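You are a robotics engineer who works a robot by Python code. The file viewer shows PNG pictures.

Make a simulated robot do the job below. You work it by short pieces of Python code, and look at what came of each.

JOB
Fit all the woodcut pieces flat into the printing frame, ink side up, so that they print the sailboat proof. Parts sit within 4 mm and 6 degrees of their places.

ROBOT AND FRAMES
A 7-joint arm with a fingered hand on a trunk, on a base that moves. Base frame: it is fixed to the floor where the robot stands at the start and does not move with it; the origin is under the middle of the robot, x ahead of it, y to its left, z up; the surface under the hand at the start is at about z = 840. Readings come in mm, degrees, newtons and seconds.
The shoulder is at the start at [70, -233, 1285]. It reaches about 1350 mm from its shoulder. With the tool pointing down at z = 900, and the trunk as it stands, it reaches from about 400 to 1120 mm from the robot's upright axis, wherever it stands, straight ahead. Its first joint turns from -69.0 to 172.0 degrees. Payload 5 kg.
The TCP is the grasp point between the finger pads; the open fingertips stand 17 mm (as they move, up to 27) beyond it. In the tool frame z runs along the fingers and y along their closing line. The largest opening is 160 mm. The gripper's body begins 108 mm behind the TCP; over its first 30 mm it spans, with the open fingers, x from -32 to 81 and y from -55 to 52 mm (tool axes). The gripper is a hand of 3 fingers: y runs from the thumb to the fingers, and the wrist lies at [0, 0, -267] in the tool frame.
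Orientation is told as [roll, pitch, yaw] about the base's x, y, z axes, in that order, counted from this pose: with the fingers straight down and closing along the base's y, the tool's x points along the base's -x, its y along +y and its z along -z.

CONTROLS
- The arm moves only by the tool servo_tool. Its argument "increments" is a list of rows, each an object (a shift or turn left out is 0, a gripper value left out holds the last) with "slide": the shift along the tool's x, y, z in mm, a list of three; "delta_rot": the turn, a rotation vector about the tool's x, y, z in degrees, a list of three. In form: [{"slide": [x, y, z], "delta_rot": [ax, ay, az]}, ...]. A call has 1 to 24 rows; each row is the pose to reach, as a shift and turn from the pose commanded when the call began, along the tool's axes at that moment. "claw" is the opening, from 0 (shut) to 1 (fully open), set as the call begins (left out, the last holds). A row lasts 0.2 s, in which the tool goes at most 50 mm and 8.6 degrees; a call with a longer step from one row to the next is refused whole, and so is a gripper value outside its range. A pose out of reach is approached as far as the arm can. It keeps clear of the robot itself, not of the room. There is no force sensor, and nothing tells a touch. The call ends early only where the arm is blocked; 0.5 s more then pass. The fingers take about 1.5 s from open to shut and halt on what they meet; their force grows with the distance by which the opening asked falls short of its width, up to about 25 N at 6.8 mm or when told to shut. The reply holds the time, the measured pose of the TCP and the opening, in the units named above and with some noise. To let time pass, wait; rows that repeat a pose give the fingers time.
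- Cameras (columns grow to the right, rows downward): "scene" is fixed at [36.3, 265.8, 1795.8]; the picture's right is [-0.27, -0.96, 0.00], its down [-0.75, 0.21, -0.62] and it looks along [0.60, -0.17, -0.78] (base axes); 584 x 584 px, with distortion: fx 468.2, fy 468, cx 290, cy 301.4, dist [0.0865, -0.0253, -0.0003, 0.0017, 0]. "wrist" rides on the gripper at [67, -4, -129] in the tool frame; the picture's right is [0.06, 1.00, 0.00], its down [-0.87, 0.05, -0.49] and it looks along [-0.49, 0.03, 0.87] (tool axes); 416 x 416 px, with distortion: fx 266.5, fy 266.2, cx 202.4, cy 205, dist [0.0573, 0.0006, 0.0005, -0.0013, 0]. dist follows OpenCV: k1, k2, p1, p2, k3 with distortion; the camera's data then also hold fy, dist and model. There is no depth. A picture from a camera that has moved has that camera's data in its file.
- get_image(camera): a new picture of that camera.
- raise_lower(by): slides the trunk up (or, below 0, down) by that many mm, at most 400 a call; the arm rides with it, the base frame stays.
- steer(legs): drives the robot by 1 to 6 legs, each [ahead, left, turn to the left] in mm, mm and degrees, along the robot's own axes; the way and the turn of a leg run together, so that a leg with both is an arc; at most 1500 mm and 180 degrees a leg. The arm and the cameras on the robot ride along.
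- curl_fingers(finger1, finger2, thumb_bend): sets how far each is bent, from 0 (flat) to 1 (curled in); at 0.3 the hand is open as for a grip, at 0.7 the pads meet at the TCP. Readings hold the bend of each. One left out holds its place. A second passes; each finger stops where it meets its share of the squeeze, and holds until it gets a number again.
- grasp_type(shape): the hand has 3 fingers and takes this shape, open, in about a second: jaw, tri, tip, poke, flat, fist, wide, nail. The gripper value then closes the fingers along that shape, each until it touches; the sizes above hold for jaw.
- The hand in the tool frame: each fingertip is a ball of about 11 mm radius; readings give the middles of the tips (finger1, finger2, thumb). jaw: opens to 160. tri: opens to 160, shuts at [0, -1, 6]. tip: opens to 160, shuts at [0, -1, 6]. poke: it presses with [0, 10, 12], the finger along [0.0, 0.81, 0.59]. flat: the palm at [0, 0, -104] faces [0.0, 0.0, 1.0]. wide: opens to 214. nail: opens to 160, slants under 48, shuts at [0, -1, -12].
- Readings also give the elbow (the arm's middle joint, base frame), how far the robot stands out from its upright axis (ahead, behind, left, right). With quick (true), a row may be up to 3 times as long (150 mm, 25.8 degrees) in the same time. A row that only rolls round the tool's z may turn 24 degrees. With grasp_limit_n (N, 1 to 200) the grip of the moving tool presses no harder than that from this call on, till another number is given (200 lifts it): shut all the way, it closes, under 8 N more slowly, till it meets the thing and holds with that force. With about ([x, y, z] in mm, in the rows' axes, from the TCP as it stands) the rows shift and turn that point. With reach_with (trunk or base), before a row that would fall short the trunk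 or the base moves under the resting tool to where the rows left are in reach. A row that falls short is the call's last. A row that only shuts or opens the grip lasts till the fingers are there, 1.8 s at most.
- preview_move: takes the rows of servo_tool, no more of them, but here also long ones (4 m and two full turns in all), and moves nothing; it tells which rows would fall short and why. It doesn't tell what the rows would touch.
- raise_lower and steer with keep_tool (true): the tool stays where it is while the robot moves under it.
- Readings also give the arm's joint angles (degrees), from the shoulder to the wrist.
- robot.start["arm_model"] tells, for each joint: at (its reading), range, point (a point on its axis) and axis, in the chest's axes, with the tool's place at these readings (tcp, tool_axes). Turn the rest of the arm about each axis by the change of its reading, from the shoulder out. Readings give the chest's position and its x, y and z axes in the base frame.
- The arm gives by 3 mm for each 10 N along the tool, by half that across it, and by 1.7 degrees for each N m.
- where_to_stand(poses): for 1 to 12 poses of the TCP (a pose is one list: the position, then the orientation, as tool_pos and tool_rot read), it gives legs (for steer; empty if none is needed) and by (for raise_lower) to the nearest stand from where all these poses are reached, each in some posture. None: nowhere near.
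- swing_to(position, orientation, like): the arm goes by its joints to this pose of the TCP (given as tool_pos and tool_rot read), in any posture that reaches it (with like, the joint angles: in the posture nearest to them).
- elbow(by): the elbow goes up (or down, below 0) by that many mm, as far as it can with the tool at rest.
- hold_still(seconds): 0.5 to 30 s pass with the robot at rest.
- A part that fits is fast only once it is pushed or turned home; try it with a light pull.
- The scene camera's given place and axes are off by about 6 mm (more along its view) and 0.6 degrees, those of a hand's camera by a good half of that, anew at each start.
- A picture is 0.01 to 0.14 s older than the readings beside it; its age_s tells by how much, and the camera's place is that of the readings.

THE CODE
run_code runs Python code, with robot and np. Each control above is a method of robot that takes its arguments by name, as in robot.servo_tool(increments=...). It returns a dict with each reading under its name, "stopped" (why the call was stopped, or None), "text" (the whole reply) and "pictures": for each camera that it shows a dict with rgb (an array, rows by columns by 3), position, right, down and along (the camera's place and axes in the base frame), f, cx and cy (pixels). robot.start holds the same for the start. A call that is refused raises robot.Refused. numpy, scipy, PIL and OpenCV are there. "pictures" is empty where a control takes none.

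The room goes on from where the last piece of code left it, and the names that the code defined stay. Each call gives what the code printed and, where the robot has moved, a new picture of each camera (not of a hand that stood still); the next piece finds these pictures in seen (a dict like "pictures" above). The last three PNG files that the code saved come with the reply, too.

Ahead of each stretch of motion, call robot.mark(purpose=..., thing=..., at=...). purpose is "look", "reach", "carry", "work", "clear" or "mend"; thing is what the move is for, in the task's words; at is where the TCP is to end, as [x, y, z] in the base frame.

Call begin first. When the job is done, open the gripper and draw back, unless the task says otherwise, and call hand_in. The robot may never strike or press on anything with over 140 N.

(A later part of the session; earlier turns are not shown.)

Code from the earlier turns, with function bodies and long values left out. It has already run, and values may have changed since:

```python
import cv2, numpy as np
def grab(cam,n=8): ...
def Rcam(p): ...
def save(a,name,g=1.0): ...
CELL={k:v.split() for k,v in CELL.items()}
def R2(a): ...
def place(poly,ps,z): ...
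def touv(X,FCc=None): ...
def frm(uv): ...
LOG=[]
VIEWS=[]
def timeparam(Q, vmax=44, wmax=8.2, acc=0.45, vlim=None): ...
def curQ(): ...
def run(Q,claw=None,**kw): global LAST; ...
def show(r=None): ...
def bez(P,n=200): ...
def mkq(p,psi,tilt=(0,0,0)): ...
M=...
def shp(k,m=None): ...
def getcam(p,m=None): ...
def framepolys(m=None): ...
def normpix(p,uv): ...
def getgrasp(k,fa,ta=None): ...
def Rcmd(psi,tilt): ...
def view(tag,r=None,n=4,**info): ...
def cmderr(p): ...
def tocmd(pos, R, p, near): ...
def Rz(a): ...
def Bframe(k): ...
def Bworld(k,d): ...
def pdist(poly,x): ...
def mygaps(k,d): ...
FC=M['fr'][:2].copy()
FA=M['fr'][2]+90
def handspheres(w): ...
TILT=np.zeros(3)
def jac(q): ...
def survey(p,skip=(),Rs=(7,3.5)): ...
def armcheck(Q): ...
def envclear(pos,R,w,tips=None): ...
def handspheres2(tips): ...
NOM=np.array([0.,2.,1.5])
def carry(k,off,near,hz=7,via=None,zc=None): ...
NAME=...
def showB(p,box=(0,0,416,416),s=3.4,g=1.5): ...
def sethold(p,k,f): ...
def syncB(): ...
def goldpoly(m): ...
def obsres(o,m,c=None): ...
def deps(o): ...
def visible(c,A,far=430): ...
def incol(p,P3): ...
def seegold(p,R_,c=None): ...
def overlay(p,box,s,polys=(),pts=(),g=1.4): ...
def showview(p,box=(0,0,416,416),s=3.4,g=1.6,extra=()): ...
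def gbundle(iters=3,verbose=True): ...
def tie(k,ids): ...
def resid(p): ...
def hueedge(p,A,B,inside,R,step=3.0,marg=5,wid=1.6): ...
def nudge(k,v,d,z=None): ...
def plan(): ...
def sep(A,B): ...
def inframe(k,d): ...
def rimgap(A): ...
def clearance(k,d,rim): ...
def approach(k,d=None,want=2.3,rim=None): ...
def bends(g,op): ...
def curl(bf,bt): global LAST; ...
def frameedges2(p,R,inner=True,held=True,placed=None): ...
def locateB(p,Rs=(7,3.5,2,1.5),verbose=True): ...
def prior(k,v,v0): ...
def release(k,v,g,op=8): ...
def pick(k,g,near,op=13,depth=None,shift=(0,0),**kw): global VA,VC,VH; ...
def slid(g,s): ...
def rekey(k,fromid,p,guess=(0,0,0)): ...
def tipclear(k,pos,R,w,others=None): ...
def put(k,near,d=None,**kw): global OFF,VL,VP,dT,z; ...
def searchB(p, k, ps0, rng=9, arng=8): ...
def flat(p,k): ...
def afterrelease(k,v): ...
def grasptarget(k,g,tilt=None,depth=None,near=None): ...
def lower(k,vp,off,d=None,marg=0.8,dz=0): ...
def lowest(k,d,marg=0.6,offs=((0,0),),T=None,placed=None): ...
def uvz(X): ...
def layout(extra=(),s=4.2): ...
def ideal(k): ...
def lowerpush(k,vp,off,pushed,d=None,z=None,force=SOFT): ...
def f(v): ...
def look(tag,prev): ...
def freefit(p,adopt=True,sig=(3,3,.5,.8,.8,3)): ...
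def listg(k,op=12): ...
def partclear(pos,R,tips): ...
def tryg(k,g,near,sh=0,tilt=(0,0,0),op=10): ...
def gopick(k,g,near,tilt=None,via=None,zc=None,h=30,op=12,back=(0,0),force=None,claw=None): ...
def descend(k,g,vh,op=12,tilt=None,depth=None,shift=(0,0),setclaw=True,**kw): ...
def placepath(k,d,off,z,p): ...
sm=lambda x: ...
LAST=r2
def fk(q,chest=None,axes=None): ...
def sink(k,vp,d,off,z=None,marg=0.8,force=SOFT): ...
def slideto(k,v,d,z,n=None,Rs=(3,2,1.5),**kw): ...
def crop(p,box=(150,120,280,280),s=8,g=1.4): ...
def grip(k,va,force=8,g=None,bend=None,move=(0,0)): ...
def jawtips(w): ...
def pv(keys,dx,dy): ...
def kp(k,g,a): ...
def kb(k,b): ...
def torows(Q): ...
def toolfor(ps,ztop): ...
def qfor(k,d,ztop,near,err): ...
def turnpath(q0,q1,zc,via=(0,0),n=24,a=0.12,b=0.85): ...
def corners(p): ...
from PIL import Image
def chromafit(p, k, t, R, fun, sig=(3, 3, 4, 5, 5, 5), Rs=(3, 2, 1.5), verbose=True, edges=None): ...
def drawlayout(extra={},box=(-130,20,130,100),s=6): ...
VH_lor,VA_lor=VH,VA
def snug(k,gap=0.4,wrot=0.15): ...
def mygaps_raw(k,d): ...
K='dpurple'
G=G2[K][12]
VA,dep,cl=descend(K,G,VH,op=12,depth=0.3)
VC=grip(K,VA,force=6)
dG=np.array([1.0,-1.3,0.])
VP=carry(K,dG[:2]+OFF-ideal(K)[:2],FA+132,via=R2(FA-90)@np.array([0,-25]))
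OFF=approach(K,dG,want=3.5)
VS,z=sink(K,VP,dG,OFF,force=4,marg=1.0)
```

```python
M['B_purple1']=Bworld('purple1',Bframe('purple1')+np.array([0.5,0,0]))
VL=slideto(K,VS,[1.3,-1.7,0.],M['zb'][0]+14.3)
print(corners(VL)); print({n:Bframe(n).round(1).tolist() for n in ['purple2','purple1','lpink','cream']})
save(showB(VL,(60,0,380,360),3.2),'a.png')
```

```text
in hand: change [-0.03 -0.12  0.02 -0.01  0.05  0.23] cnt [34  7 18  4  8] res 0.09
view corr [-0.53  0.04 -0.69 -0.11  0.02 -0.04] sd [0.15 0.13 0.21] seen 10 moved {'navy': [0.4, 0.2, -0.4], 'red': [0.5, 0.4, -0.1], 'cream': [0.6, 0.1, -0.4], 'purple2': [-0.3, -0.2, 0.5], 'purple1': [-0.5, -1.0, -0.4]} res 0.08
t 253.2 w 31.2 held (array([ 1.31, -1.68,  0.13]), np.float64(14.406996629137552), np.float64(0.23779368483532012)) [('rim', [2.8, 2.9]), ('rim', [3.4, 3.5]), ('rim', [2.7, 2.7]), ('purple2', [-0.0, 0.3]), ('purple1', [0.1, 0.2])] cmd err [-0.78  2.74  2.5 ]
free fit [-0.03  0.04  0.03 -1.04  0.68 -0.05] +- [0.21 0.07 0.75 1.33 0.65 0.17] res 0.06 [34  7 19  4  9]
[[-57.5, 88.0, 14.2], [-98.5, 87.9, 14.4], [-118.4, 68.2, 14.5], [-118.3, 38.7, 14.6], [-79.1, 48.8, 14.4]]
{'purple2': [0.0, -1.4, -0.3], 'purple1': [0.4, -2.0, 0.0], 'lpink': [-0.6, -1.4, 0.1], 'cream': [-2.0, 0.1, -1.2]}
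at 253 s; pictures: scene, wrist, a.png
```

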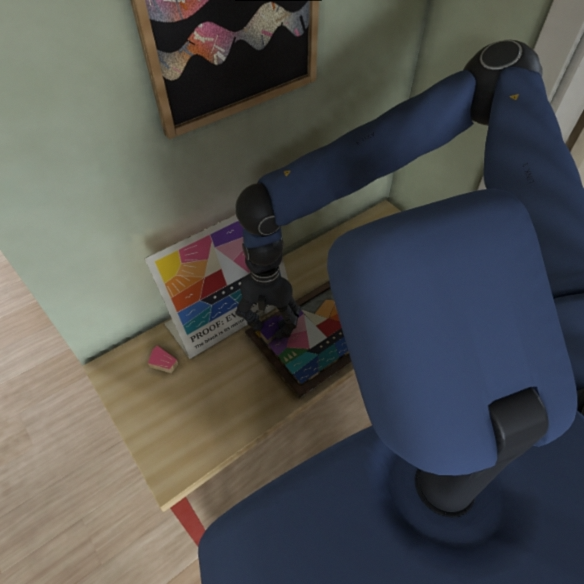

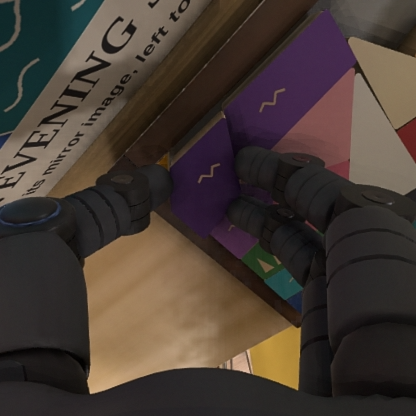

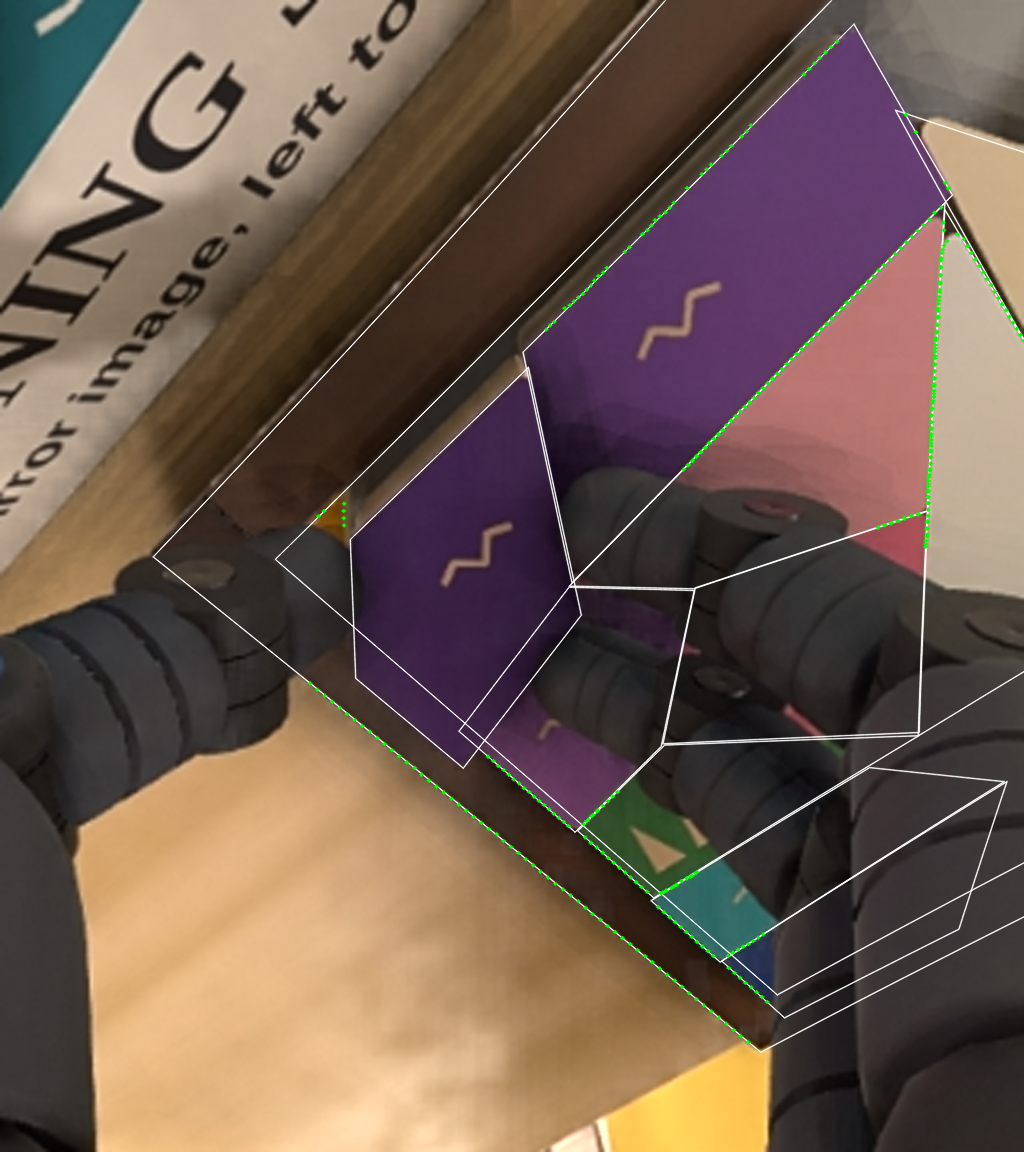

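```python
VR=release(K,VL,G)
print({n:Bframe(n).round(1).tolist() for n in ['purple2','purple1','lpink','cream']})
save(showB(VR,(60,0,416,360),3.2),'a.png')
im=np.asarray(VR['rgb']).astype(float); im=(255*(im/255)**0.6).clip(0,255).astype(np.uint8)
Image.fromarray(im[0:260,120:416]).resize((296*4,260*4),Image.BICUBIC).save('z.png')
```

```text
view corr [-0.45 -0.02 -0.84 -0.1   0.05 -0.02] sd [0.12 0.12 0.18] seen 10 moved {'cream': [0.2, -0.5, -0.5], 'purple2': [0.1, 0.1, 0.4]} res 0.11
dpurple flatness: dz 0.7+-0.9 tilt [-6.22 -0.98] +- [1.96 0.8 ] [29 14 17 15  0] res 0.21
dpurple lies at [ 1.03 -1.53  0.2 ] shift on release [-0.27  0.15  0.07] [('rim', [2.6, 2.8]), ('rim', [3.1, 3.2]), ('rim', [2.4, 2.5]), ('purple2', [0.1, 0.2]), ('purple1', [0.0, 0.4])]
{'purple2': [-0.1, -1.2, 0.2], 'purple1': [0.3, -1.8, -0.3], 'lpink': [-0.7, -1.3, 0.1], 'cream': [-1.5, 0.2, -1.7]}
at 254 s; pictures: scene, wrist, a.png, z.png
```

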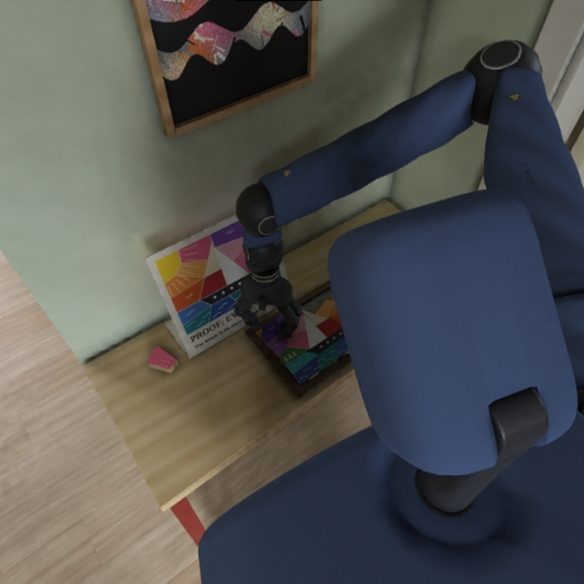

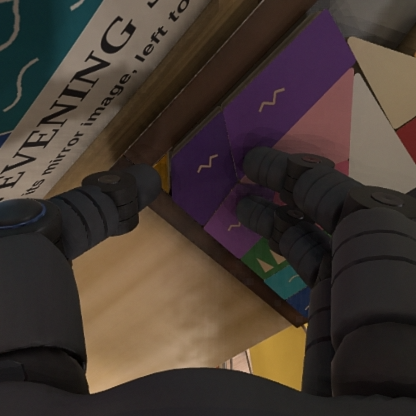

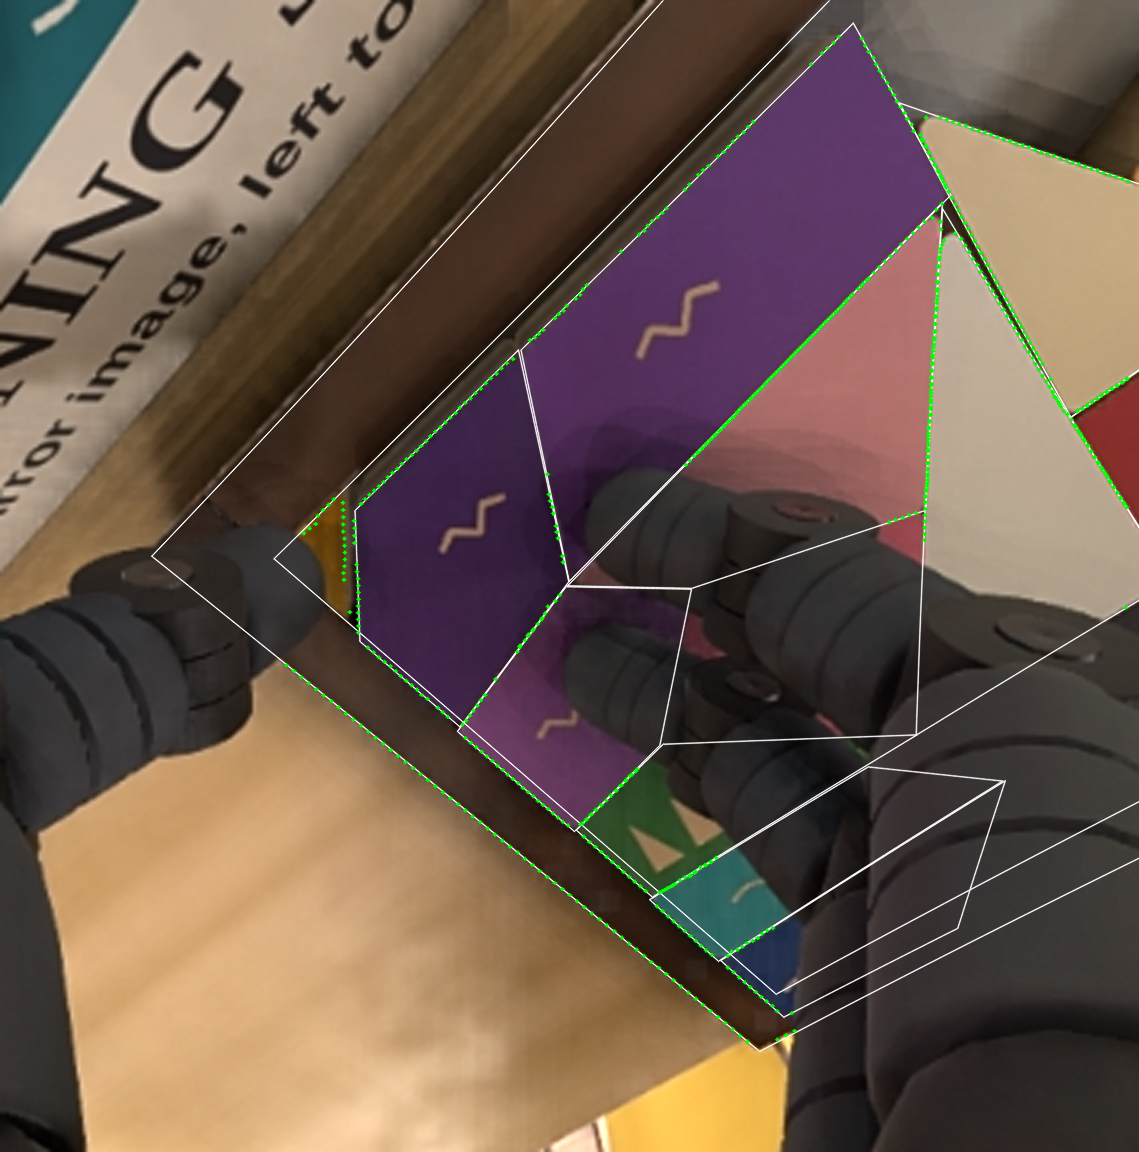

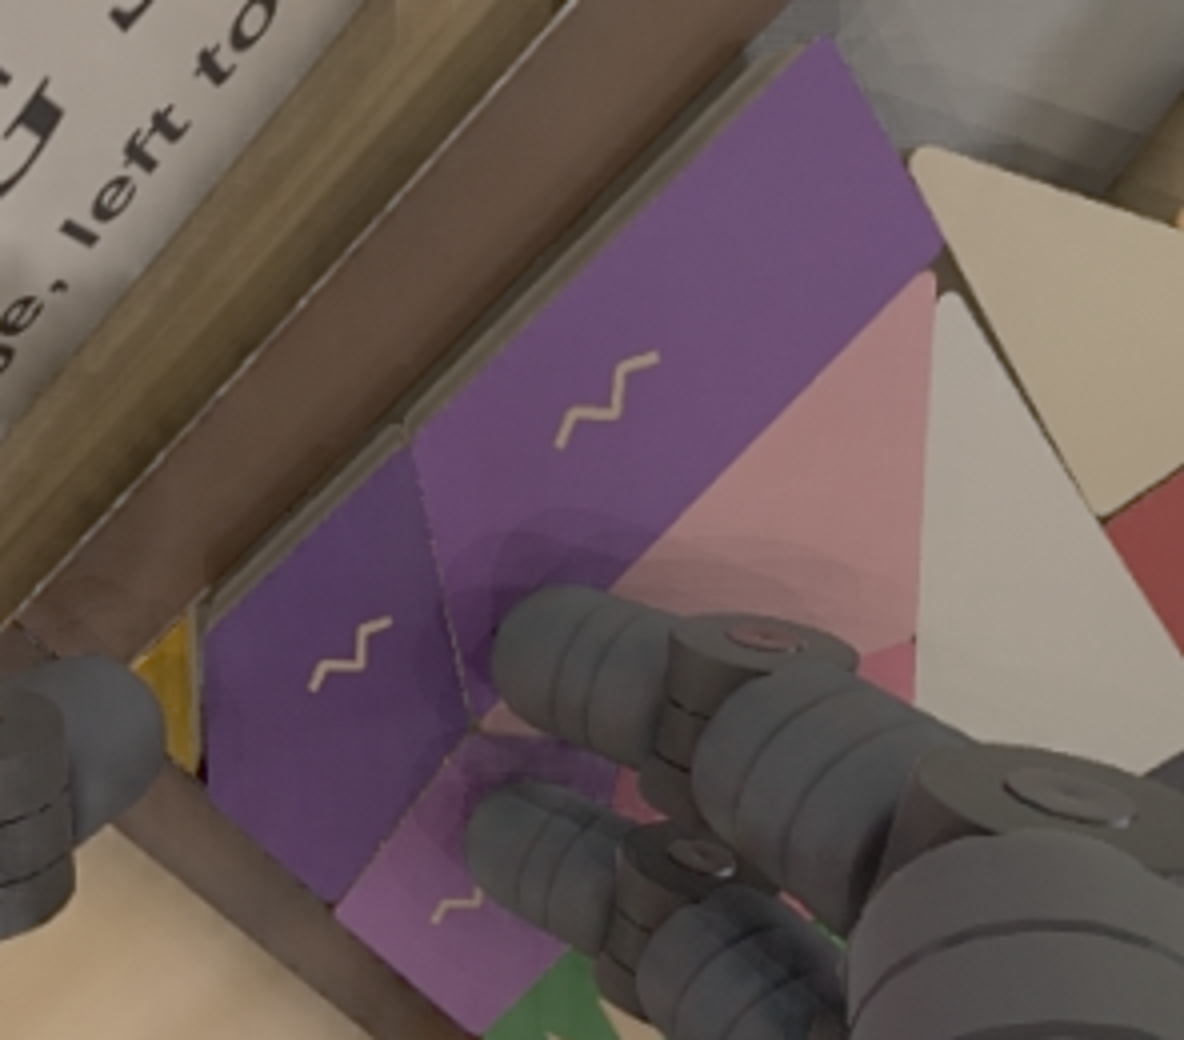

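```python
print(touv(place(shp('magenta'),M['T_magenta'],M['zt'][0])).round(1),CELL['magenta'])
def UVZ(P): P=np.atleast_2d(np.array(P,float)); return np.c_[np.array([frm(p[:2]) for p in P]),P[:,2]]
SC=grab('scene',6)
ex=[UVZ([[-284,127,839],[21,127,839],[21,216,1111],[-284,216,1111]]),UVZ([[-284,127,839],[21,127,839],[21,262,839],[-284,262,839]])]
save(overlay(getcam(SC),(120,230,240,390),7,ex,(),1.3),'a.png')
save(overlay(getcam(VH_lor),(40,200,240,400),6,ex,(),1.3),'b.png')
cand=[p for p in VIEWS if p['f']<400 and touv(p['cmd'][:3])[0]<-250]
print([(i,p['tag'],touv(p['cmd'][:3]).round(0).tolist(),round(p['cmd'][3]-FA)) for i,p in enumerate(VIEWS) if p['f']<400 and touv(p['cmd'][:3])[0]<-220 and p['tag'].startswith('hover')])
```

```text
[[-308.8  133.5]
 [-327.3  197.1]
 [-340.8  193.1]
 [-365.9  165.3]
 [-334.2  121.8]] ['t1', 't2', 'm1', 'j1', 's1']
[(15, 'hover pick teal2', [-427.0, -28.0], 213), (27, 'hover pick teal1', [-334.0, 55.0], -44), (78, 'hover pick cream', [-448.0, 92.0], -43), (85, 'hover pick redor', [-313.0, -84.0], 84), (108, 'hover pick lpink', [-332.0, -13.0], 98), (115, 'hover pick purple1', [-232.0, 60.0], 84), (122, 'hover pick lorange', [-424.0, 174.0], -51)]
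at 254 s; pictures: a.png, b.png
```

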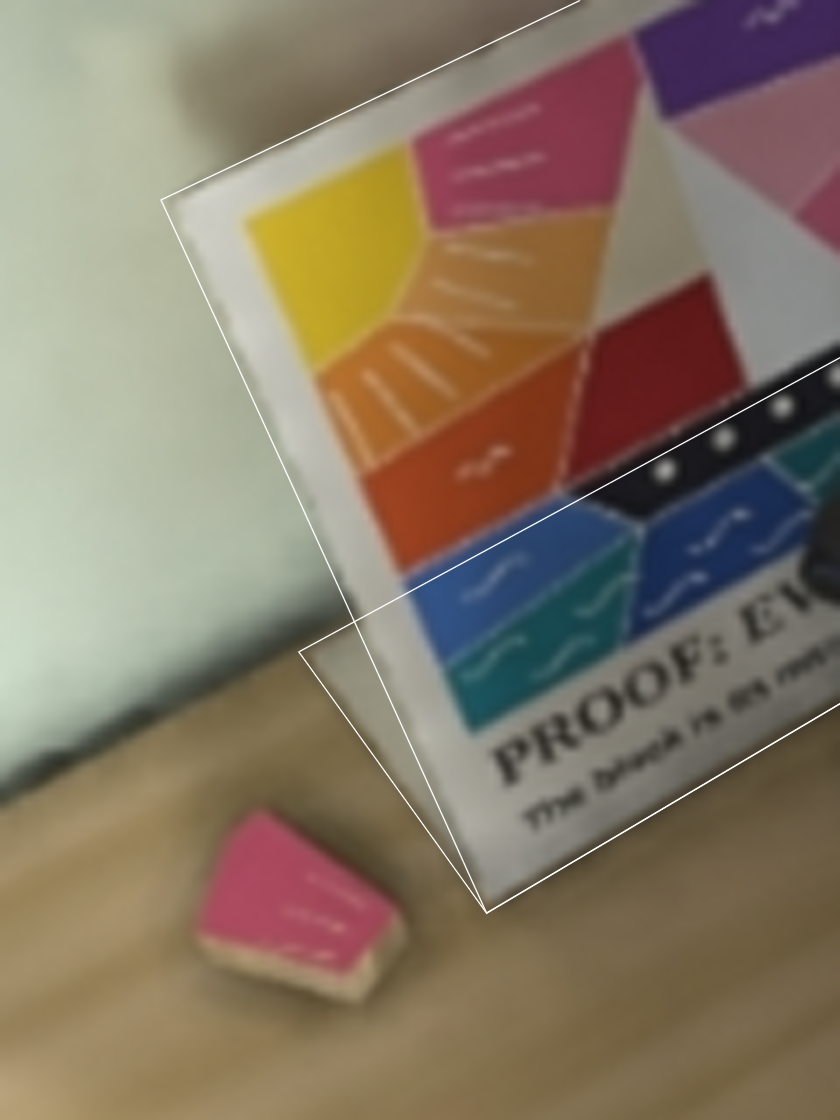

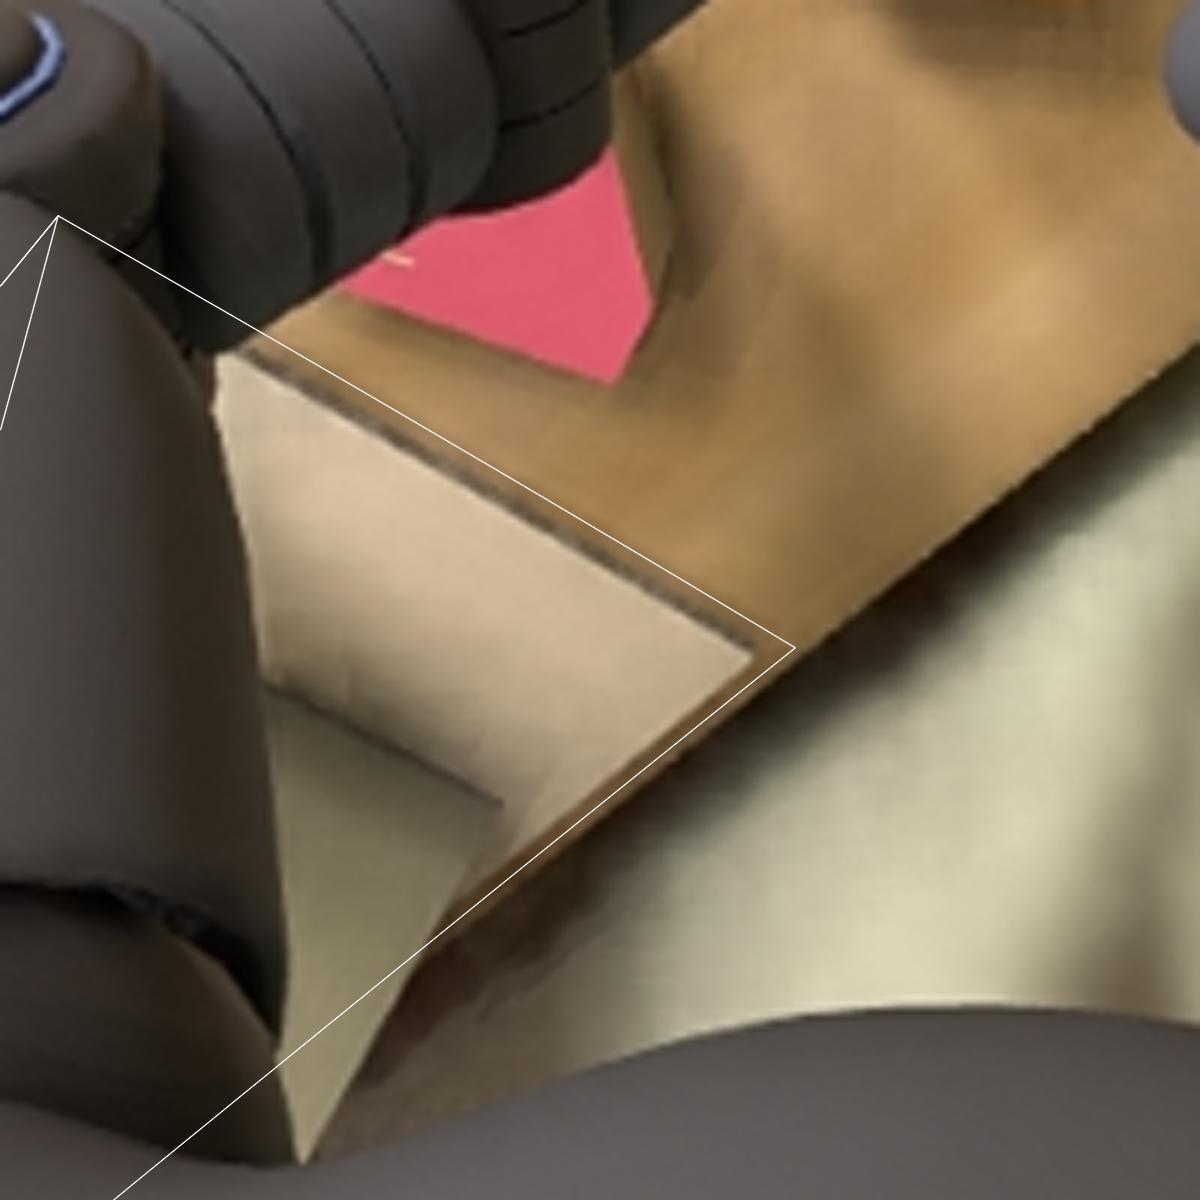

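```python
def backp(p,uv,z):
    c=getcam(p); n=normpix(c,np.atleast_2d(np.array(uv,float))); d=n@Rcam(c); X=c['position']+d*((z-c['position'][2])/d[:,2])[:,None]; return touv(X)
print(backp(VH_lor,[[165.3,309.3],[80,259.5],[123.3,333.8],[85,313.8]],843).round(1))
ims=[overlay(getcam(VIEWS[i]),(0,100,250,416),3.2,ex,(),1.4) for i in (27,78)]
save(np.concatenate(ims,1),'a.png')
print(handspheres(40)[45:])
```

```text
[[-281.4  255.9]
 [-281.7  159.2]
 [-221.8  246.5]
 [-222.6  199.7]]
[[   0.  -25. -120.   35.]
 [   0.  -25. -140.   35.]
 [   0.    0. -120.   35.]
 [   0.    0. -140.   35.]
 [   0.   25. -120.   35.]
 [   0.   25. -140.   35.]
 [  69.  -14. -118.   14.]
 [  69.  -14. -140.   14.]
 [  69.    6. -118.   14.]
 [  69.    6. -140.   14.]
 [   0.    0. -170.   40.]
 [   0.    0. -210.   40.]
 [   0.    0. -260.   52.]
 [   0.    0. -300.   52.]]
at 254 s; pictures: a.png
```

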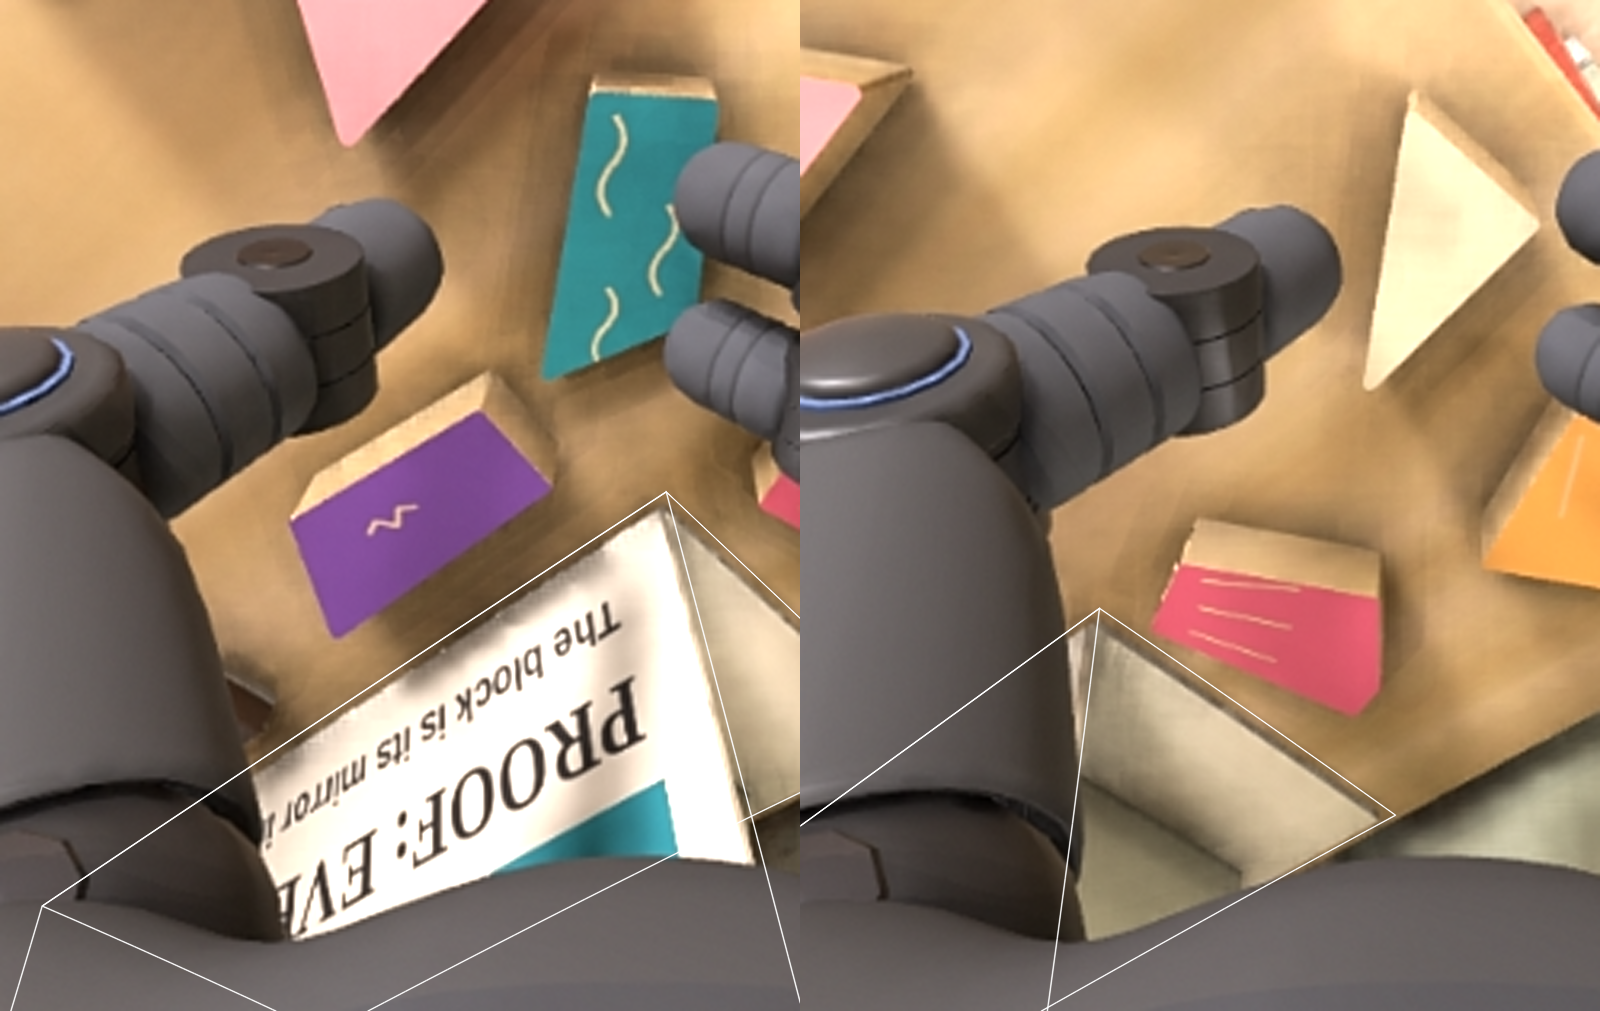

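```python
print(TILT)
BOARD=np.array([[127,839],[134,839],[223,1111],[216,1111.]]); PLATE=np.array([[127,839],[262,839],[262,844],[127,844.]]); GUS=np.array([[127,839],[262,839],[216,1111.]])
def standd(X,r):
    uv=touv(X); u,v,z=uv[:,0],uv[:,1],X[:,2]; out=[]
    for P,u0,u1 in((BOARD,-282.5,21),(PLATE,-282.5,21),(GUS,-224,21)):
        dt=np.array([pdist(P,np.array([a,b])) for a,b in zip(v,z)]); du=np.maximum(0,np.maximum(u0-u,u-u1)); out.append(np.hypot(np.maximum(dt,0),du)-r)
    return np.min(out,0)
def finespheres(tips):
    S=list(handspheres2(tips))
    # the palm as the given box: x -32..35 (camera side to 81), y -55..52, from 108 to 138 behind the TCP
    for x in(-22,0,25):
        for y in(-45,-22,0,22,42):
            for z in(-118,-138): S.append([x,y,z,10])
    return np.array(S)
def parts2(pos,R,tips):
    S=finespheres(tips); X=pos+S[:,:3]@R.T; d=np.minimum(standd(X,S[:,3]),273-touv(X)[:,1]-S[:,3])
    return {n:round(float(d[a:b].min()),1) for n,a,b in(('f',0,30),('th',30,45),('palm',45,51),('cam',51,55),('wrist',55,59),('box',59,200))}
K='magenta'; G=getgrasp(K,'j1 s1'); print(G)
for s in (-6,-3,0,3,6):
  for off in (0,8,14,20):
    g=slid(G,s); pos,R,psi=grasptarget(K,g,near=FA+36); pos=pos+R@np.array([0,off,0])
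    print(s,off,touv(pos).round(0),round(psi-FA),parts2(pos,R,jawtips(g['w']+7+2*off)),'closed',parts2(pos,R,jawtips(g['w']-3))['th'])
```

```text
[0. 0. 0.]
{'fe': 3, 'te': 0, 's': np.float64(0.0), 'al': np.float64(19.95621320703295), 'm': np.float64(7.993060752937919), 'cost': np.float64(4.9973803982327345), 'w': np.float64(41.295964418557816), 'c': array([-0.46,  1.26]), 'y': array([ 0.34, -0.94]), 'phi': np.float64(109.95483970680408)}
-6 0 [-339.  164.] 36 {'f': 64.5, 'th': 3.8, 'palm': 1.4, 'cam': 40.5, 'wrist': 22.0, 'box': -3.7} closed 3.8
-6 8 [-346.  159.] 36 {'f': 78.0, 'th': 6.4, 'palm': 7.8, 'cam': 45.8, 'wrist': 29.8, 'box': 4.2} closed 6.4
-6 14 [-350.  156.] 36 {'f': 88.5, 'th': 9.0, 'palm': 12.8, 'cam': 50.2, 'wrist': 35.6, 'box': 10.1} closed 9.6
-6 20 [-355.  152.] 36 {'f': 99.2, 'th': 11.4, 'palm': 18.0, 'cam': 54.7, 'wrist': 41.4, 'box': 16.0} closed 12.7
-3 0 [-337.  161.] 36 {'f': 62.8, 'th': 0.9, 'palm': -0.4, 'cam': 42.7, 'wrist': 21.4, 'box': -3.4} closed 0.9
-3 8 [-344.  157.] 36 {'f': 76.5, 'th': 3.8, 'palm': 6.2, 'cam': 47.8, 'wrist': 29.2, 'box': 4.2} closed 3.8
-3 14 [-349.  153.] 36 {'f': 87.2, 'th': 6.4, 'palm': 11.3, 'cam': 52.0, 'wrist': 35.1, 'box': 10.1} closed 7.0
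-3 20 [-353.  150.] 36 {'f': 97.9, 'th': 8.7, 'palm': 16.6, 'cam': 56.4, 'wrist': 40.9, 'box': 15.9} closed 10.1
0 0 [-336.  159.] 36 {'f': 61.2, 'th': -2.0, 'palm': -2.2, 'cam': 44.9, 'wrist': 20.9, 'box': -2.0} closed -2.0
0 8 [-342.  154.] 36 {'f': 75.1, 'th': 1.3, 'palm': 4.6, 'cam': 49.8, 'wrist': 28.8, 'box': 4.9} closed 1.3
0 14 [-347.  151.] 36 {'f': 85.9, 'th': 3.7, 'palm': 9.9, 'cam': 53.9, 'wrist': 34.6, 'box': 10.5} closed 4.4
0 20 [-352.  147.] 36 {'f': 96.7, 'th': 6.0, 'palm': 15.4, 'cam': 58.2, 'wrist': 40.5, 'box': 16.2} closed 7.5
3 0 [-334.  157.] 36 {'f': 59.6, 'th': -4.8, 'palm': -3.8, 'cam': 47.2, 'wrist': 20.6, 'box': 0.1} closed -4.8
3 8 [-340.  152.] 36 {'f': 73.8, 'th': -1.3, 'palm': 3.2, 'cam': 52.0, 'wrist': 28.4, 'box': 6.0} closed -1.1
3 14 [-345.  148.] 36 {'f': 84.6, 'th': 1.2, 'palm': 8.7, 'cam': 55.9, 'wrist': 34.3, 'box': 11.3} closed 1.9
3 20 [-350.  145.] 36 {'f': 95.6, 'th': 3.3, 'palm': 14.2, 'cam': 60.1, 'wrist': 40.2, 'box': 16.8} closed 5.0
6 0 [-332.  154.] 36 {'f': 58.2, 'th': -7.6, 'palm': -5.3, 'cam': 49.5, 'wrist': 20.4, 'box': 2.4} closed -7.6
6 8 [-338.  149.] 36 {'f': 72.6, 'th': -4.0, 'palm': 2.0, 'cam': 54.1, 'wrist': 28.3, 'box': 7.6} closed -3.7
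6 14 [-343.  146.] 36 {'f': 83.5, 'th': -1.4, 'palm': 7.6, 'cam': 57.9, 'wrist': 34.1, 'box': 12.4} closed -0.5
6 20 [-348.  142.] 36 {'f': 94.5, 'th': 0.7, 'palm': 13.3, 'cam': 62.0, 'wrist': 40.0, 'box': 17.7} closed 2.5
at 254 s; pictures: none, as the robot has not moved
```

```python
W=np.array([[l['r']['grip_width']]+[t[2] for t in l['r']['fingertips']]+[l['r']['fingertips'][2][1]] for l in LOG if l['r'].get('shape')=='jaw'])
for a in range(20,170,10):
    m=(W[:,0]>=a)&(W[:,0]<a+10)
    if m.any(): print(a,m.sum(),W[m].mean(0).round(1))
for s,off in ((0,20),(-2,20),(-2,26),(-3,24)):
  for lx,ly in ((0,0),(0,2.5),(0,-2.5),(2,2.5),(-2,2.5),(2,-2.5),(-2,-2.5)):
    g=slid(G,s); tl=(lx,ly,0); pos,R,psi=grasptarget(K,g,tilt=tl,near=FA+36,depth=0.5); pos=pos+R@np.array([0,off,0]); tp=jawtips(g['w']+7+2*off)
    a=parts2(pos,R,tp); b=parts2(pos+[0,0,13],R,tp)
    # place
    Rrel=Rz(M['T_'+K][2]).T@R; ps=Bworld(K,np.array([0.,3,0])); R_=Rz(ps[2])@Rrel; p0,_,_=grasptarget(K,g,tilt=tl,near=FA+36,depth=0.5); trel=Rz(M['T_'+K][2]).T@(p0-np.r_[M['T_'+K][:2],M['zt'][0]]); p_=np.r_[ps[:2],M['zb'][0]+14.5]+Rz(ps[2])@trel
    c=parts2(p_,R_,jawtips(g['w']-3))
    print(s,off,tl,'top leans uv',(touv(pos-100*R[:,2])-touv(pos)).round(1),'th',a['th'],b['th'],'palm',a['palm'],'dep',(M['zt'][0]-(p0+jawtips(g['w']-3)@R.T)[:,2]).round(1),'place',min(c.values()),min(c,key=c.get))
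```

```text
20 42 [ 25.9   6.4   6.2   5.  -24.6]
30 35 [ 34.4   6.8   6.2   4.8 -29.1]
40 28 [ 43.9   6.4   6.3   5.  -34.1]
50 8 [ 51.9   6.7   6.    5.  -38.4]
70 4 [ 74.2   6.1   5.6   4.4 -48.8]
160 1 [160.1   6.4   6.9   4.4 -92.8]
0 20 (0, 0, 0) top leans uv [0. 0.] th 6.0 4.2 palm 15.3 dep [ 0.9  0.9 -0.1] place 6.8 th
0 20 (0, 2.5, 0) top leans uv [-2.6  3.5] th 9.4 7.3 palm 17.7 dep [ 0.2  1.6 -0.1] place 7.6 th
0 20 (0, -2.5, 0) top leans uv [ 2.6 -3.5] th 2.7 1.2 palm 13.4 dep [ 1.6  0.2 -0.1] place 5.9 th
0 20 (2, 2.5, 0) top leans uv [-5.4  1.5] th 10.4 7.9 palm 21.6 dep [ 1.3  2.6 -1.2] place 10.3 th
0 20 (-2, 2.5, 0) top leans uv [0.2 5.6] th 8.7 6.3 palm 13.9 dep [-0.8  0.5  1. ] place 5.1 th
0 20 (2, -2.5, 0) top leans uv [-0.2 -5.6] th 4.1 1.9 palm 17.6 dep [ 2.6  1.3 -1.2] place 8.5 th
0 20 (-2, -2.5, 0) top leans uv [ 5.4 -1.5] th 1.7 -0.3 palm 9.2 dep [ 0.5 -0.8  1. ] place 3.3 th
-2 20 (0, 0, 0) top leans uv [0. 0.] th 7.8 5.9 palm 16.2 dep [ 0.9  0.9 -0.1] place 7.4 th
-2 20 (0, 2.5, 0) top leans uv [-2.6  3.5] th 11.2 9.2 palm 18.7 dep [ 0.2  1.6 -0.1] place 8.3 th
-2 20 (0, -2.5, 0) top leans uv [ 2.6 -3.5] th 4.5 2.8 palm 14.0 dep [ 1.6  0.2 -0.1] place 6.5 th
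-2 20 (2, 2.5, 0) top leans uv [-5.4  1.5] th 12.2 9.7 palm 22.5 dep [ 1.3  2.6 -1.2] place 10.9 th
-2 20 (-2, 2.5, 0) top leans uv [0.2 5.6] th 10.4 8.1 palm 15.0 dep [-0.8  0.5  1. ] place 5.7 th
-2 20 (2, -2.5, 0) top leans uv [-0.2 -5.6] th 5.7 3.7 palm 18.2 dep [ 2.6  1.3 -1.2] place 9.1 th
-2 20 (-2, -2.5, 0) top leans uv [ 5.4 -1.5] th 3.3 1.4 palm 9.9 dep [ 0.5 -0.8  1. ] place 4.0 th
-2 26 (0, 0, 0) top leans uv [0. 0.] th 9.9 7.7 palm 21.6 dep [ 0.9  0.9 -0.1] place 7.4 th
-2 26 (0, 2.5, 0) top leans uv [-2.6  3.5] th 13.0 10.7 palm 24.0 dep [ 0.2  1.6 -0.1] place 8.3 th
-2 26 (0, -2.5, 0) top leans uv [ 2.6 -3.5] th 6.9 4.8 palm 19.7 dep [ 1.6  0.2 -0.1] place 6.5 th
-2 26 (2, 2.5, 0) top leans uv [-5.4  1.5] th 13.7 11.4 palm 27.9 dep [ 1.3  2.6 -1.2] place 10.9 th
-2 26 (-2, 2.5, 0) top leans uv [0.2 5.6] th 12.2 10.0 palm 20.1 dep [-0.8  0.5  1. ] place 5.7 th
-2 26 (2, -2.5, 0) top leans uv [-0.2 -5.6] th 7.7 6.0 palm 23.8 dep [ 2.6  1.3 -1.2] place 9.1 th
-2 26 (-2, -2.5, 0) top leans uv [ 5.4 -1.5] th 5.7 4.0 palm 15.6 dep [ 0.5 -0.8  1. ] place 4.0 th
-3 24 (0, 0, 0) top leans uv [0. 0.] th 10.2 8.0 palm 20.2 dep [ 0.9  0.9 -0.1] place 7.8 th
-3 24 (0, 2.5, 0) top leans uv [-2.6  3.5] th 13.5 11.1 palm 22.7 dep [ 0.2  1.6 -0.1] place 8.6 th
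-3 24 (0, -2.5, 0) top leans uv [ 2.6 -3.5] th 7.0 5.0 palm 18.1 dep [ 1.6  0.2 -0.1] place 6.9 th
-3 24 (2, 2.5, 0) top leans uv [-5.4  1.5] th 14.1 11.8 palm 26.5 dep [ 1.3  2.6 -1.2] place 11.2 th
-3 24 (-2, 2.5, 0) top leans uv [0.2 5.6] th 12.5 10.4 palm 18.9 dep [-0.8  0.5  1. ] place 6.0 th
-3 24 (2, -2.5, 0) top leans uv [-0.2 -5.6] th 8.0 6.0 palm 22.2 dep [ 2.6  1.3 -1.2] place 9.5 th
-3 24 (-2, -2.5, 0) top leans uv [ 5.4 -1.5] th 5.8 4.0 palm 14.0 dep [ 0.5 -0.8  1. ] place 4.3 th
at 254 s; pictures: none, as the robot has not moved
```

```python
def envclear(pos,R,w,tips=None):
    S=finespheres(jawtips(w) if tips is None else tips)
    X=pos+S[:,:3]@R.T; uv=touv(X); u,v,z=uv[:,0],uv[:,1],X[:,2]; r=S[:,3]
    d=dict(stand=standd(X,r),back=273-v-r,right=np.hypot(np.maximum(0,511-u),np.maximum(0,-85-v))-r,casing=np.hypot(np.maximum(0,500-u),np.maximum(0,np.maximum(v-8,-80-v)))-r)
    k=min(d,key=lambda k:d[k].min()); return round(float(d[k].min()),1),k
K='magenta'; G=slid(getgrasp(K,'j1 s1'),-2); TL_=(0,2.0,0); OFFJ=20; OP=7+2*OFFJ
pos,R,psi=grasptarget(K,G,tilt=TL_,near=FA+36,depth=0.3); posj=pos+R@np.array([0,OFFJ,0])
q0=curQ(); q1=mkq(posj+[0,0,27]-[0,2,0],psi,TL_); q1[:2]+=frm([-18,0])-FC
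uv0,uv1=touv(q0[:3]),touv(q1[:3]); print(uv0,uv1)
s=np.linspace(0,1,400); h=sm((s-0.06)/0.94)
ctrl=np.array([uv0,[-130,10],[-300,0],[-430,20],[-420,135],uv1]); 
from scipy.special import comb
Bz=lambda C,t:sum(comb(len(C)-1,i)*(t**i*(1-t)**(len(C)-1-i))[:,None]*C[i] for i in range(len(C)))
UV=Bz(ctrl,h); D=q0+sm((s-0.08)/0.66)[:,None]*(q1-q0); D[:,:2]=np.array([frm(a) for a in UV])
zc=q0[2]+35; D[:,2]=np.where(s<0.5,q0[2]+(zc-q0[2])*np.sin(np.clip(s/0.25,0,1)*np.pi/2),q1[2]+(zc-q1[2])*np.sin(np.clip((1-s)/0.45,0,1)*np.pi/2))
Q=timeparam(D)
ww=np.minimum(G['w']+OP,LAST['grip_width']+20*np.arange(1,len(Q)+1))
for q,w in zip(Q,ww): print(touv(q[:3]).round(0),round(q[2]),round(q[3]-FA),envclear(q[:3]+NOM,Rcmd(q[3],q[4:]),w))
print(envclear(q0[:3]+NOM,Rcmd(q0[3],q0[4:]),LAST['grip_width']),envclear(q0[:3]+NOM,Rcmd(q0[3],q0[4:]),G['w']+OP))
print(armcheck(Q)); print(robot.preview_move(increments=torows(Q))['text'])
```

```text
[-92.13  67.51] [-369.11  148.21]
[-93.  67.] 899 133 (29.0, 'stand')
[-104.   55.] 913 127 (35.3, 'stand')
[-121.   44.] 915 119 (40.5, 'stand')
[-142.   36.] 915 111 (45.1, 'stand')
[-165.   29.] 915 103 (49.0, 'stand')
[-191.   25.] 915 96 (52.0, 'stand')
[-219.   22.] 915 88 (54.1, 'stand')
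[-248.   22.] 915 80 (55.1, 'stand')
[-278.   24.] 915 73 (54.7, 'stand')
[-308.   30.] 915 65 (52.5, 'stand')
[-336.   39.] 915 57 (51.4, 'stand')
[-363.   52.] 915 50 (53.2, 'stand')
[-386.   74.] 914 42 (54.1, 'stand')
[-397.  111.] 910 36 (45.9, 'stand')
[-381.  142.] 901 36 (29.2, 'stand')
[-369.  148.] 890 36 (20.9, 'stand')
(24.0, 'stand') (16.2, 'stand')
((75, 'back'), array([  99.,  -11., -103.,   92.,  -76.,    9.,   45.]))
every row is in reach
fingertips at the last pose, as now bent (base frame): [[601.0, 450.0, 887.0], [617.0, 476.0, 884.0], [667.0, 427.0, 887.0]]
at 254 s; pictures: scene, wrist
```

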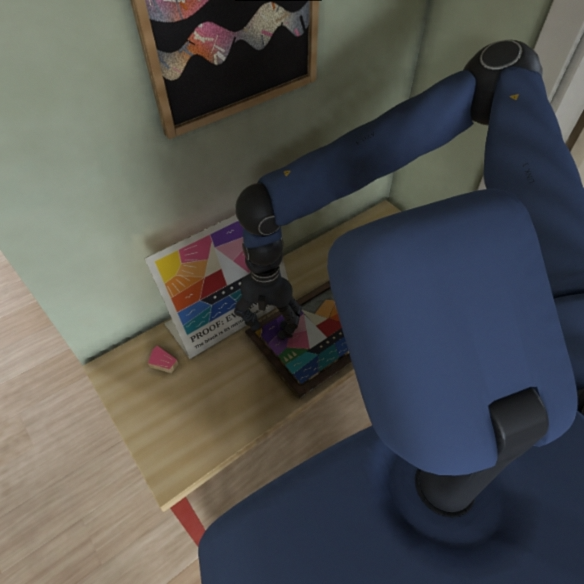

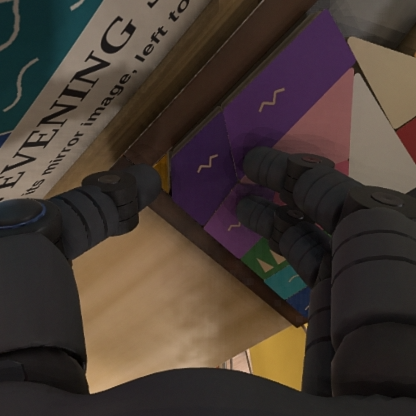

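```python
robot.mark(purpose='reach',thing=NAME[K],at=posj.tolist())
r=run(Q,claw=(G['w']+OP+1)/160); show()
VH=view('hover pick '+K); ks=survey(VH); print(ks,M['V_%d'%VH['id']],cmderr(VH))
print(M['T_magenta'],touv(M['T_magenta'][:2]))
ex=[UVZ([[-282.5,127,839],[21,127,839],[21,216,1111],[-282.5,216,1111]]),UVZ([[-282.5,134,839],[-282.5,127,839],[-282.5,216,1111],[-282.5,223,1111]]),UVZ([[-282.5,127,843],[21,127,843],[21,257,843],[-282.5,257,843]])]
save(showview(VH,s=2.8,g=1.3,extra=ex),'a.png')
```

```text
t 258.5 pos [636.6, 447.0, 891.6] err [-1.62  2.14  1.31] [-0.2   0.24 -0.17] w 89.0 tips [[14.3, 55.5, 6.5], [-14.9, 54.7, 6.9], [-0.2, -55.6, 5.0]] 
  q [102.7, -12.1, -107.1, 93.0, -71.3, 12.8, 47.1] elbow uv [ 5.32 22.4 ] 1392.1 chest [66.0, 130.5, 1282.7]
['magenta'] [-0.18  1.21 -0.17 -0.03  0.01 -0.  ] (array([-1.79,  2.85,  1.47]), array([-0.34,  0.26, -0.24]))
[659.53 418.61 218.32] [-336.77  158.09]
at 259 s; pictures: scene, wrist, a.png
```

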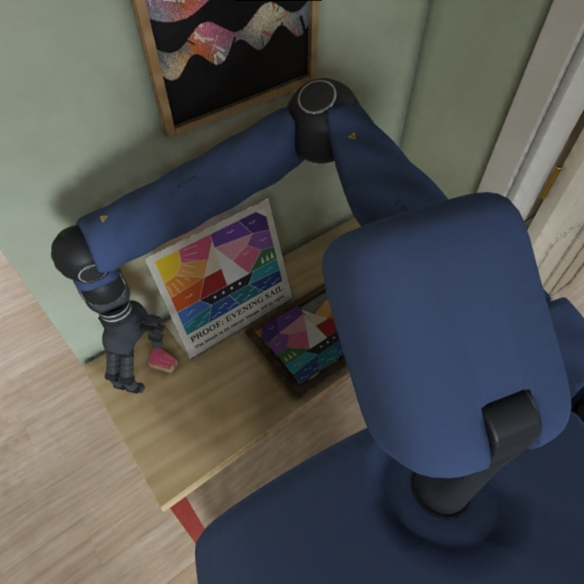

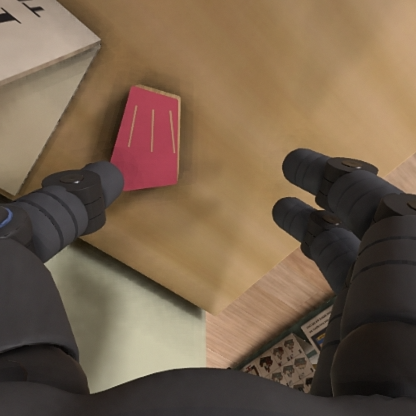

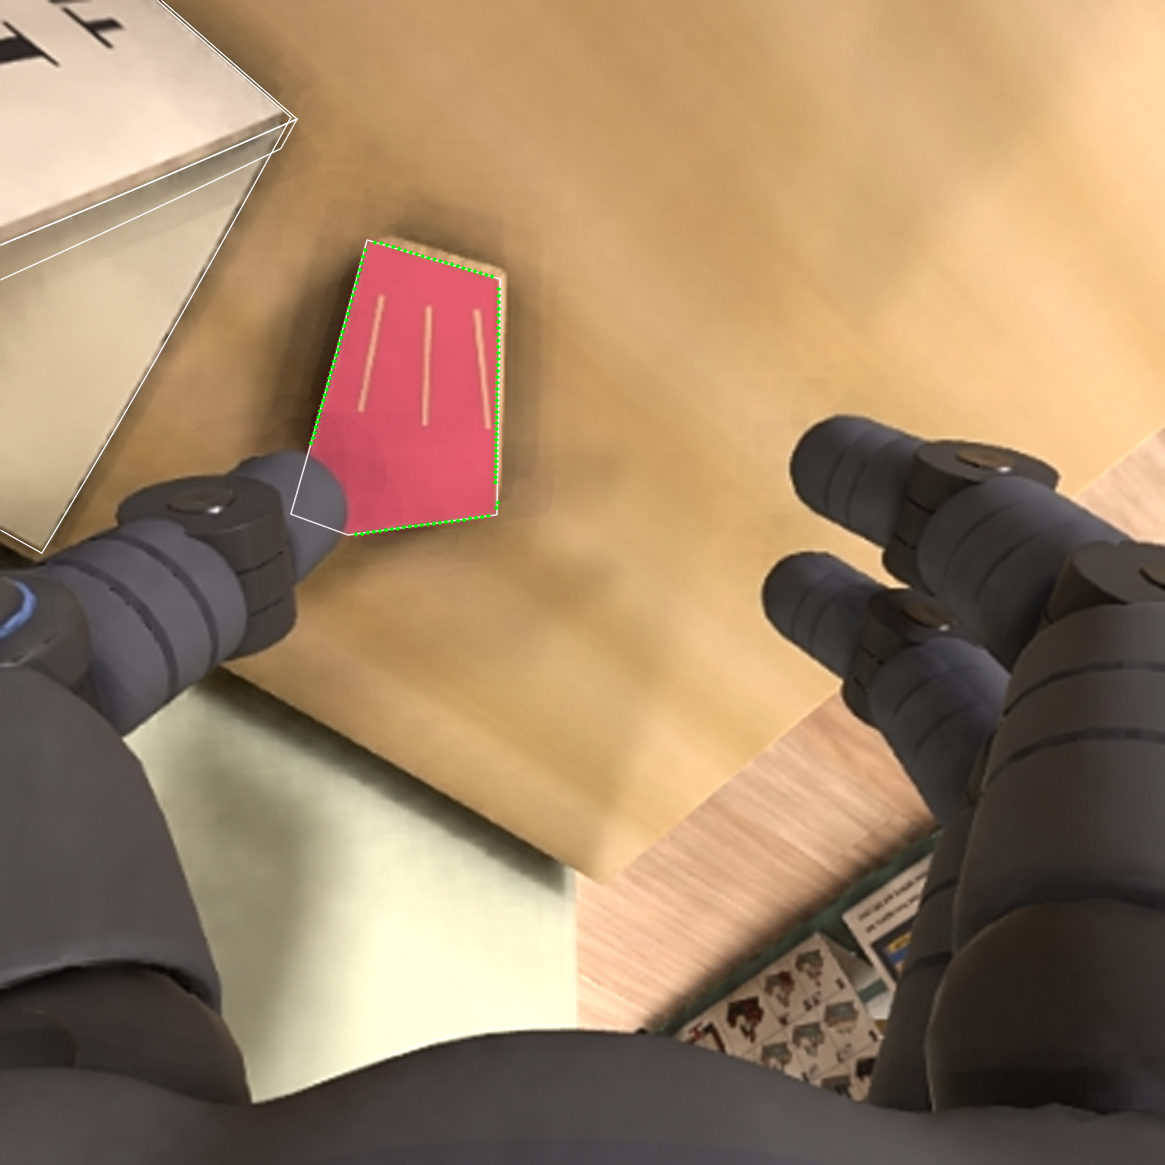

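```python
OFFJ=18.5
pos,R,psi=grasptarget(K,G,tilt=TL_,depth=0.4); pos=pos+R@np.r_[0,OFFJ,0]; q1=tocmd(pos,R,VH,psi); q0=curQ()
e=cmderr(VH)[0]; q1[:3]+=(e-[-0.3,2.0,2.0])*[.5,.5,.7]
qm=q1.copy(); qm[2]+=0.75*(q0[2]-q1[2]); Q=timeparam(bez([q0,qm,qm,qm,q1]),vmax=9,acc=.6)
tp=np.array(LAST['fingertips']); P=place(shp(K),M['T_'+K],M['zt'][0])[:,:2]
for q in Q:
    R_=Rcmd(q[3],q[4:]); p_=q[:3]+e; t=p_+R_@tp[2]
    print(touv(p_).round(1),p_[2].round(1),parts2(p_,R_,tp),'thumb: side',round(pdist(P,t[:2]),1),'up',round(t[2]-M['zt'][0],1))
```

```text
[-367.9  148. ] 890.1 {'f': 116.2, 'th': 18.2, 'palm': 34.5, 'cam': 69.4, 'wrist': 59.3, 'box': 33.7} thumb: side 0.0 up 27.1
[-360.4  148.6] 887.4 {'f': 108.5, 'th': 12.8, 'palm': 26.8, 'cam': 65.1, 'wrist': 51.9, 'box': 26.7} thumb: side 6.8 up 24.4
[-353.6  149.2] 883.5 {'f': 101.4, 'th': 7.8, 'palm': 19.7, 'cam': 61.4, 'wrist': 45.1, 'box': 20.4} thumb: side 13.5 up 20.5
[-352.5  149.3] 875.6 {'f': 99.6, 'th': 8.2, 'palm': 18.0, 'cam': 58.6, 'wrist': 42.9, 'box': 17.8} thumb: side 14.6 up 12.7
[-352.4  149.3] 867.6 {'f': 98.9, 'th': 9.4, 'palm': 17.5, 'cam': 56.2, 'wrist': 41.7, 'box': 16.2} thumb: side 14.7 up 4.7
[-352.4  149.3] 862.8 {'f': 98.3, 'th': 10.2, 'palm': 17.3, 'cam': 54.8, 'wrist': 41.0, 'box': 15.4} thumb: side 14.7 up -0.1
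at 259 s; pictures: none, as the robot has not moved
```

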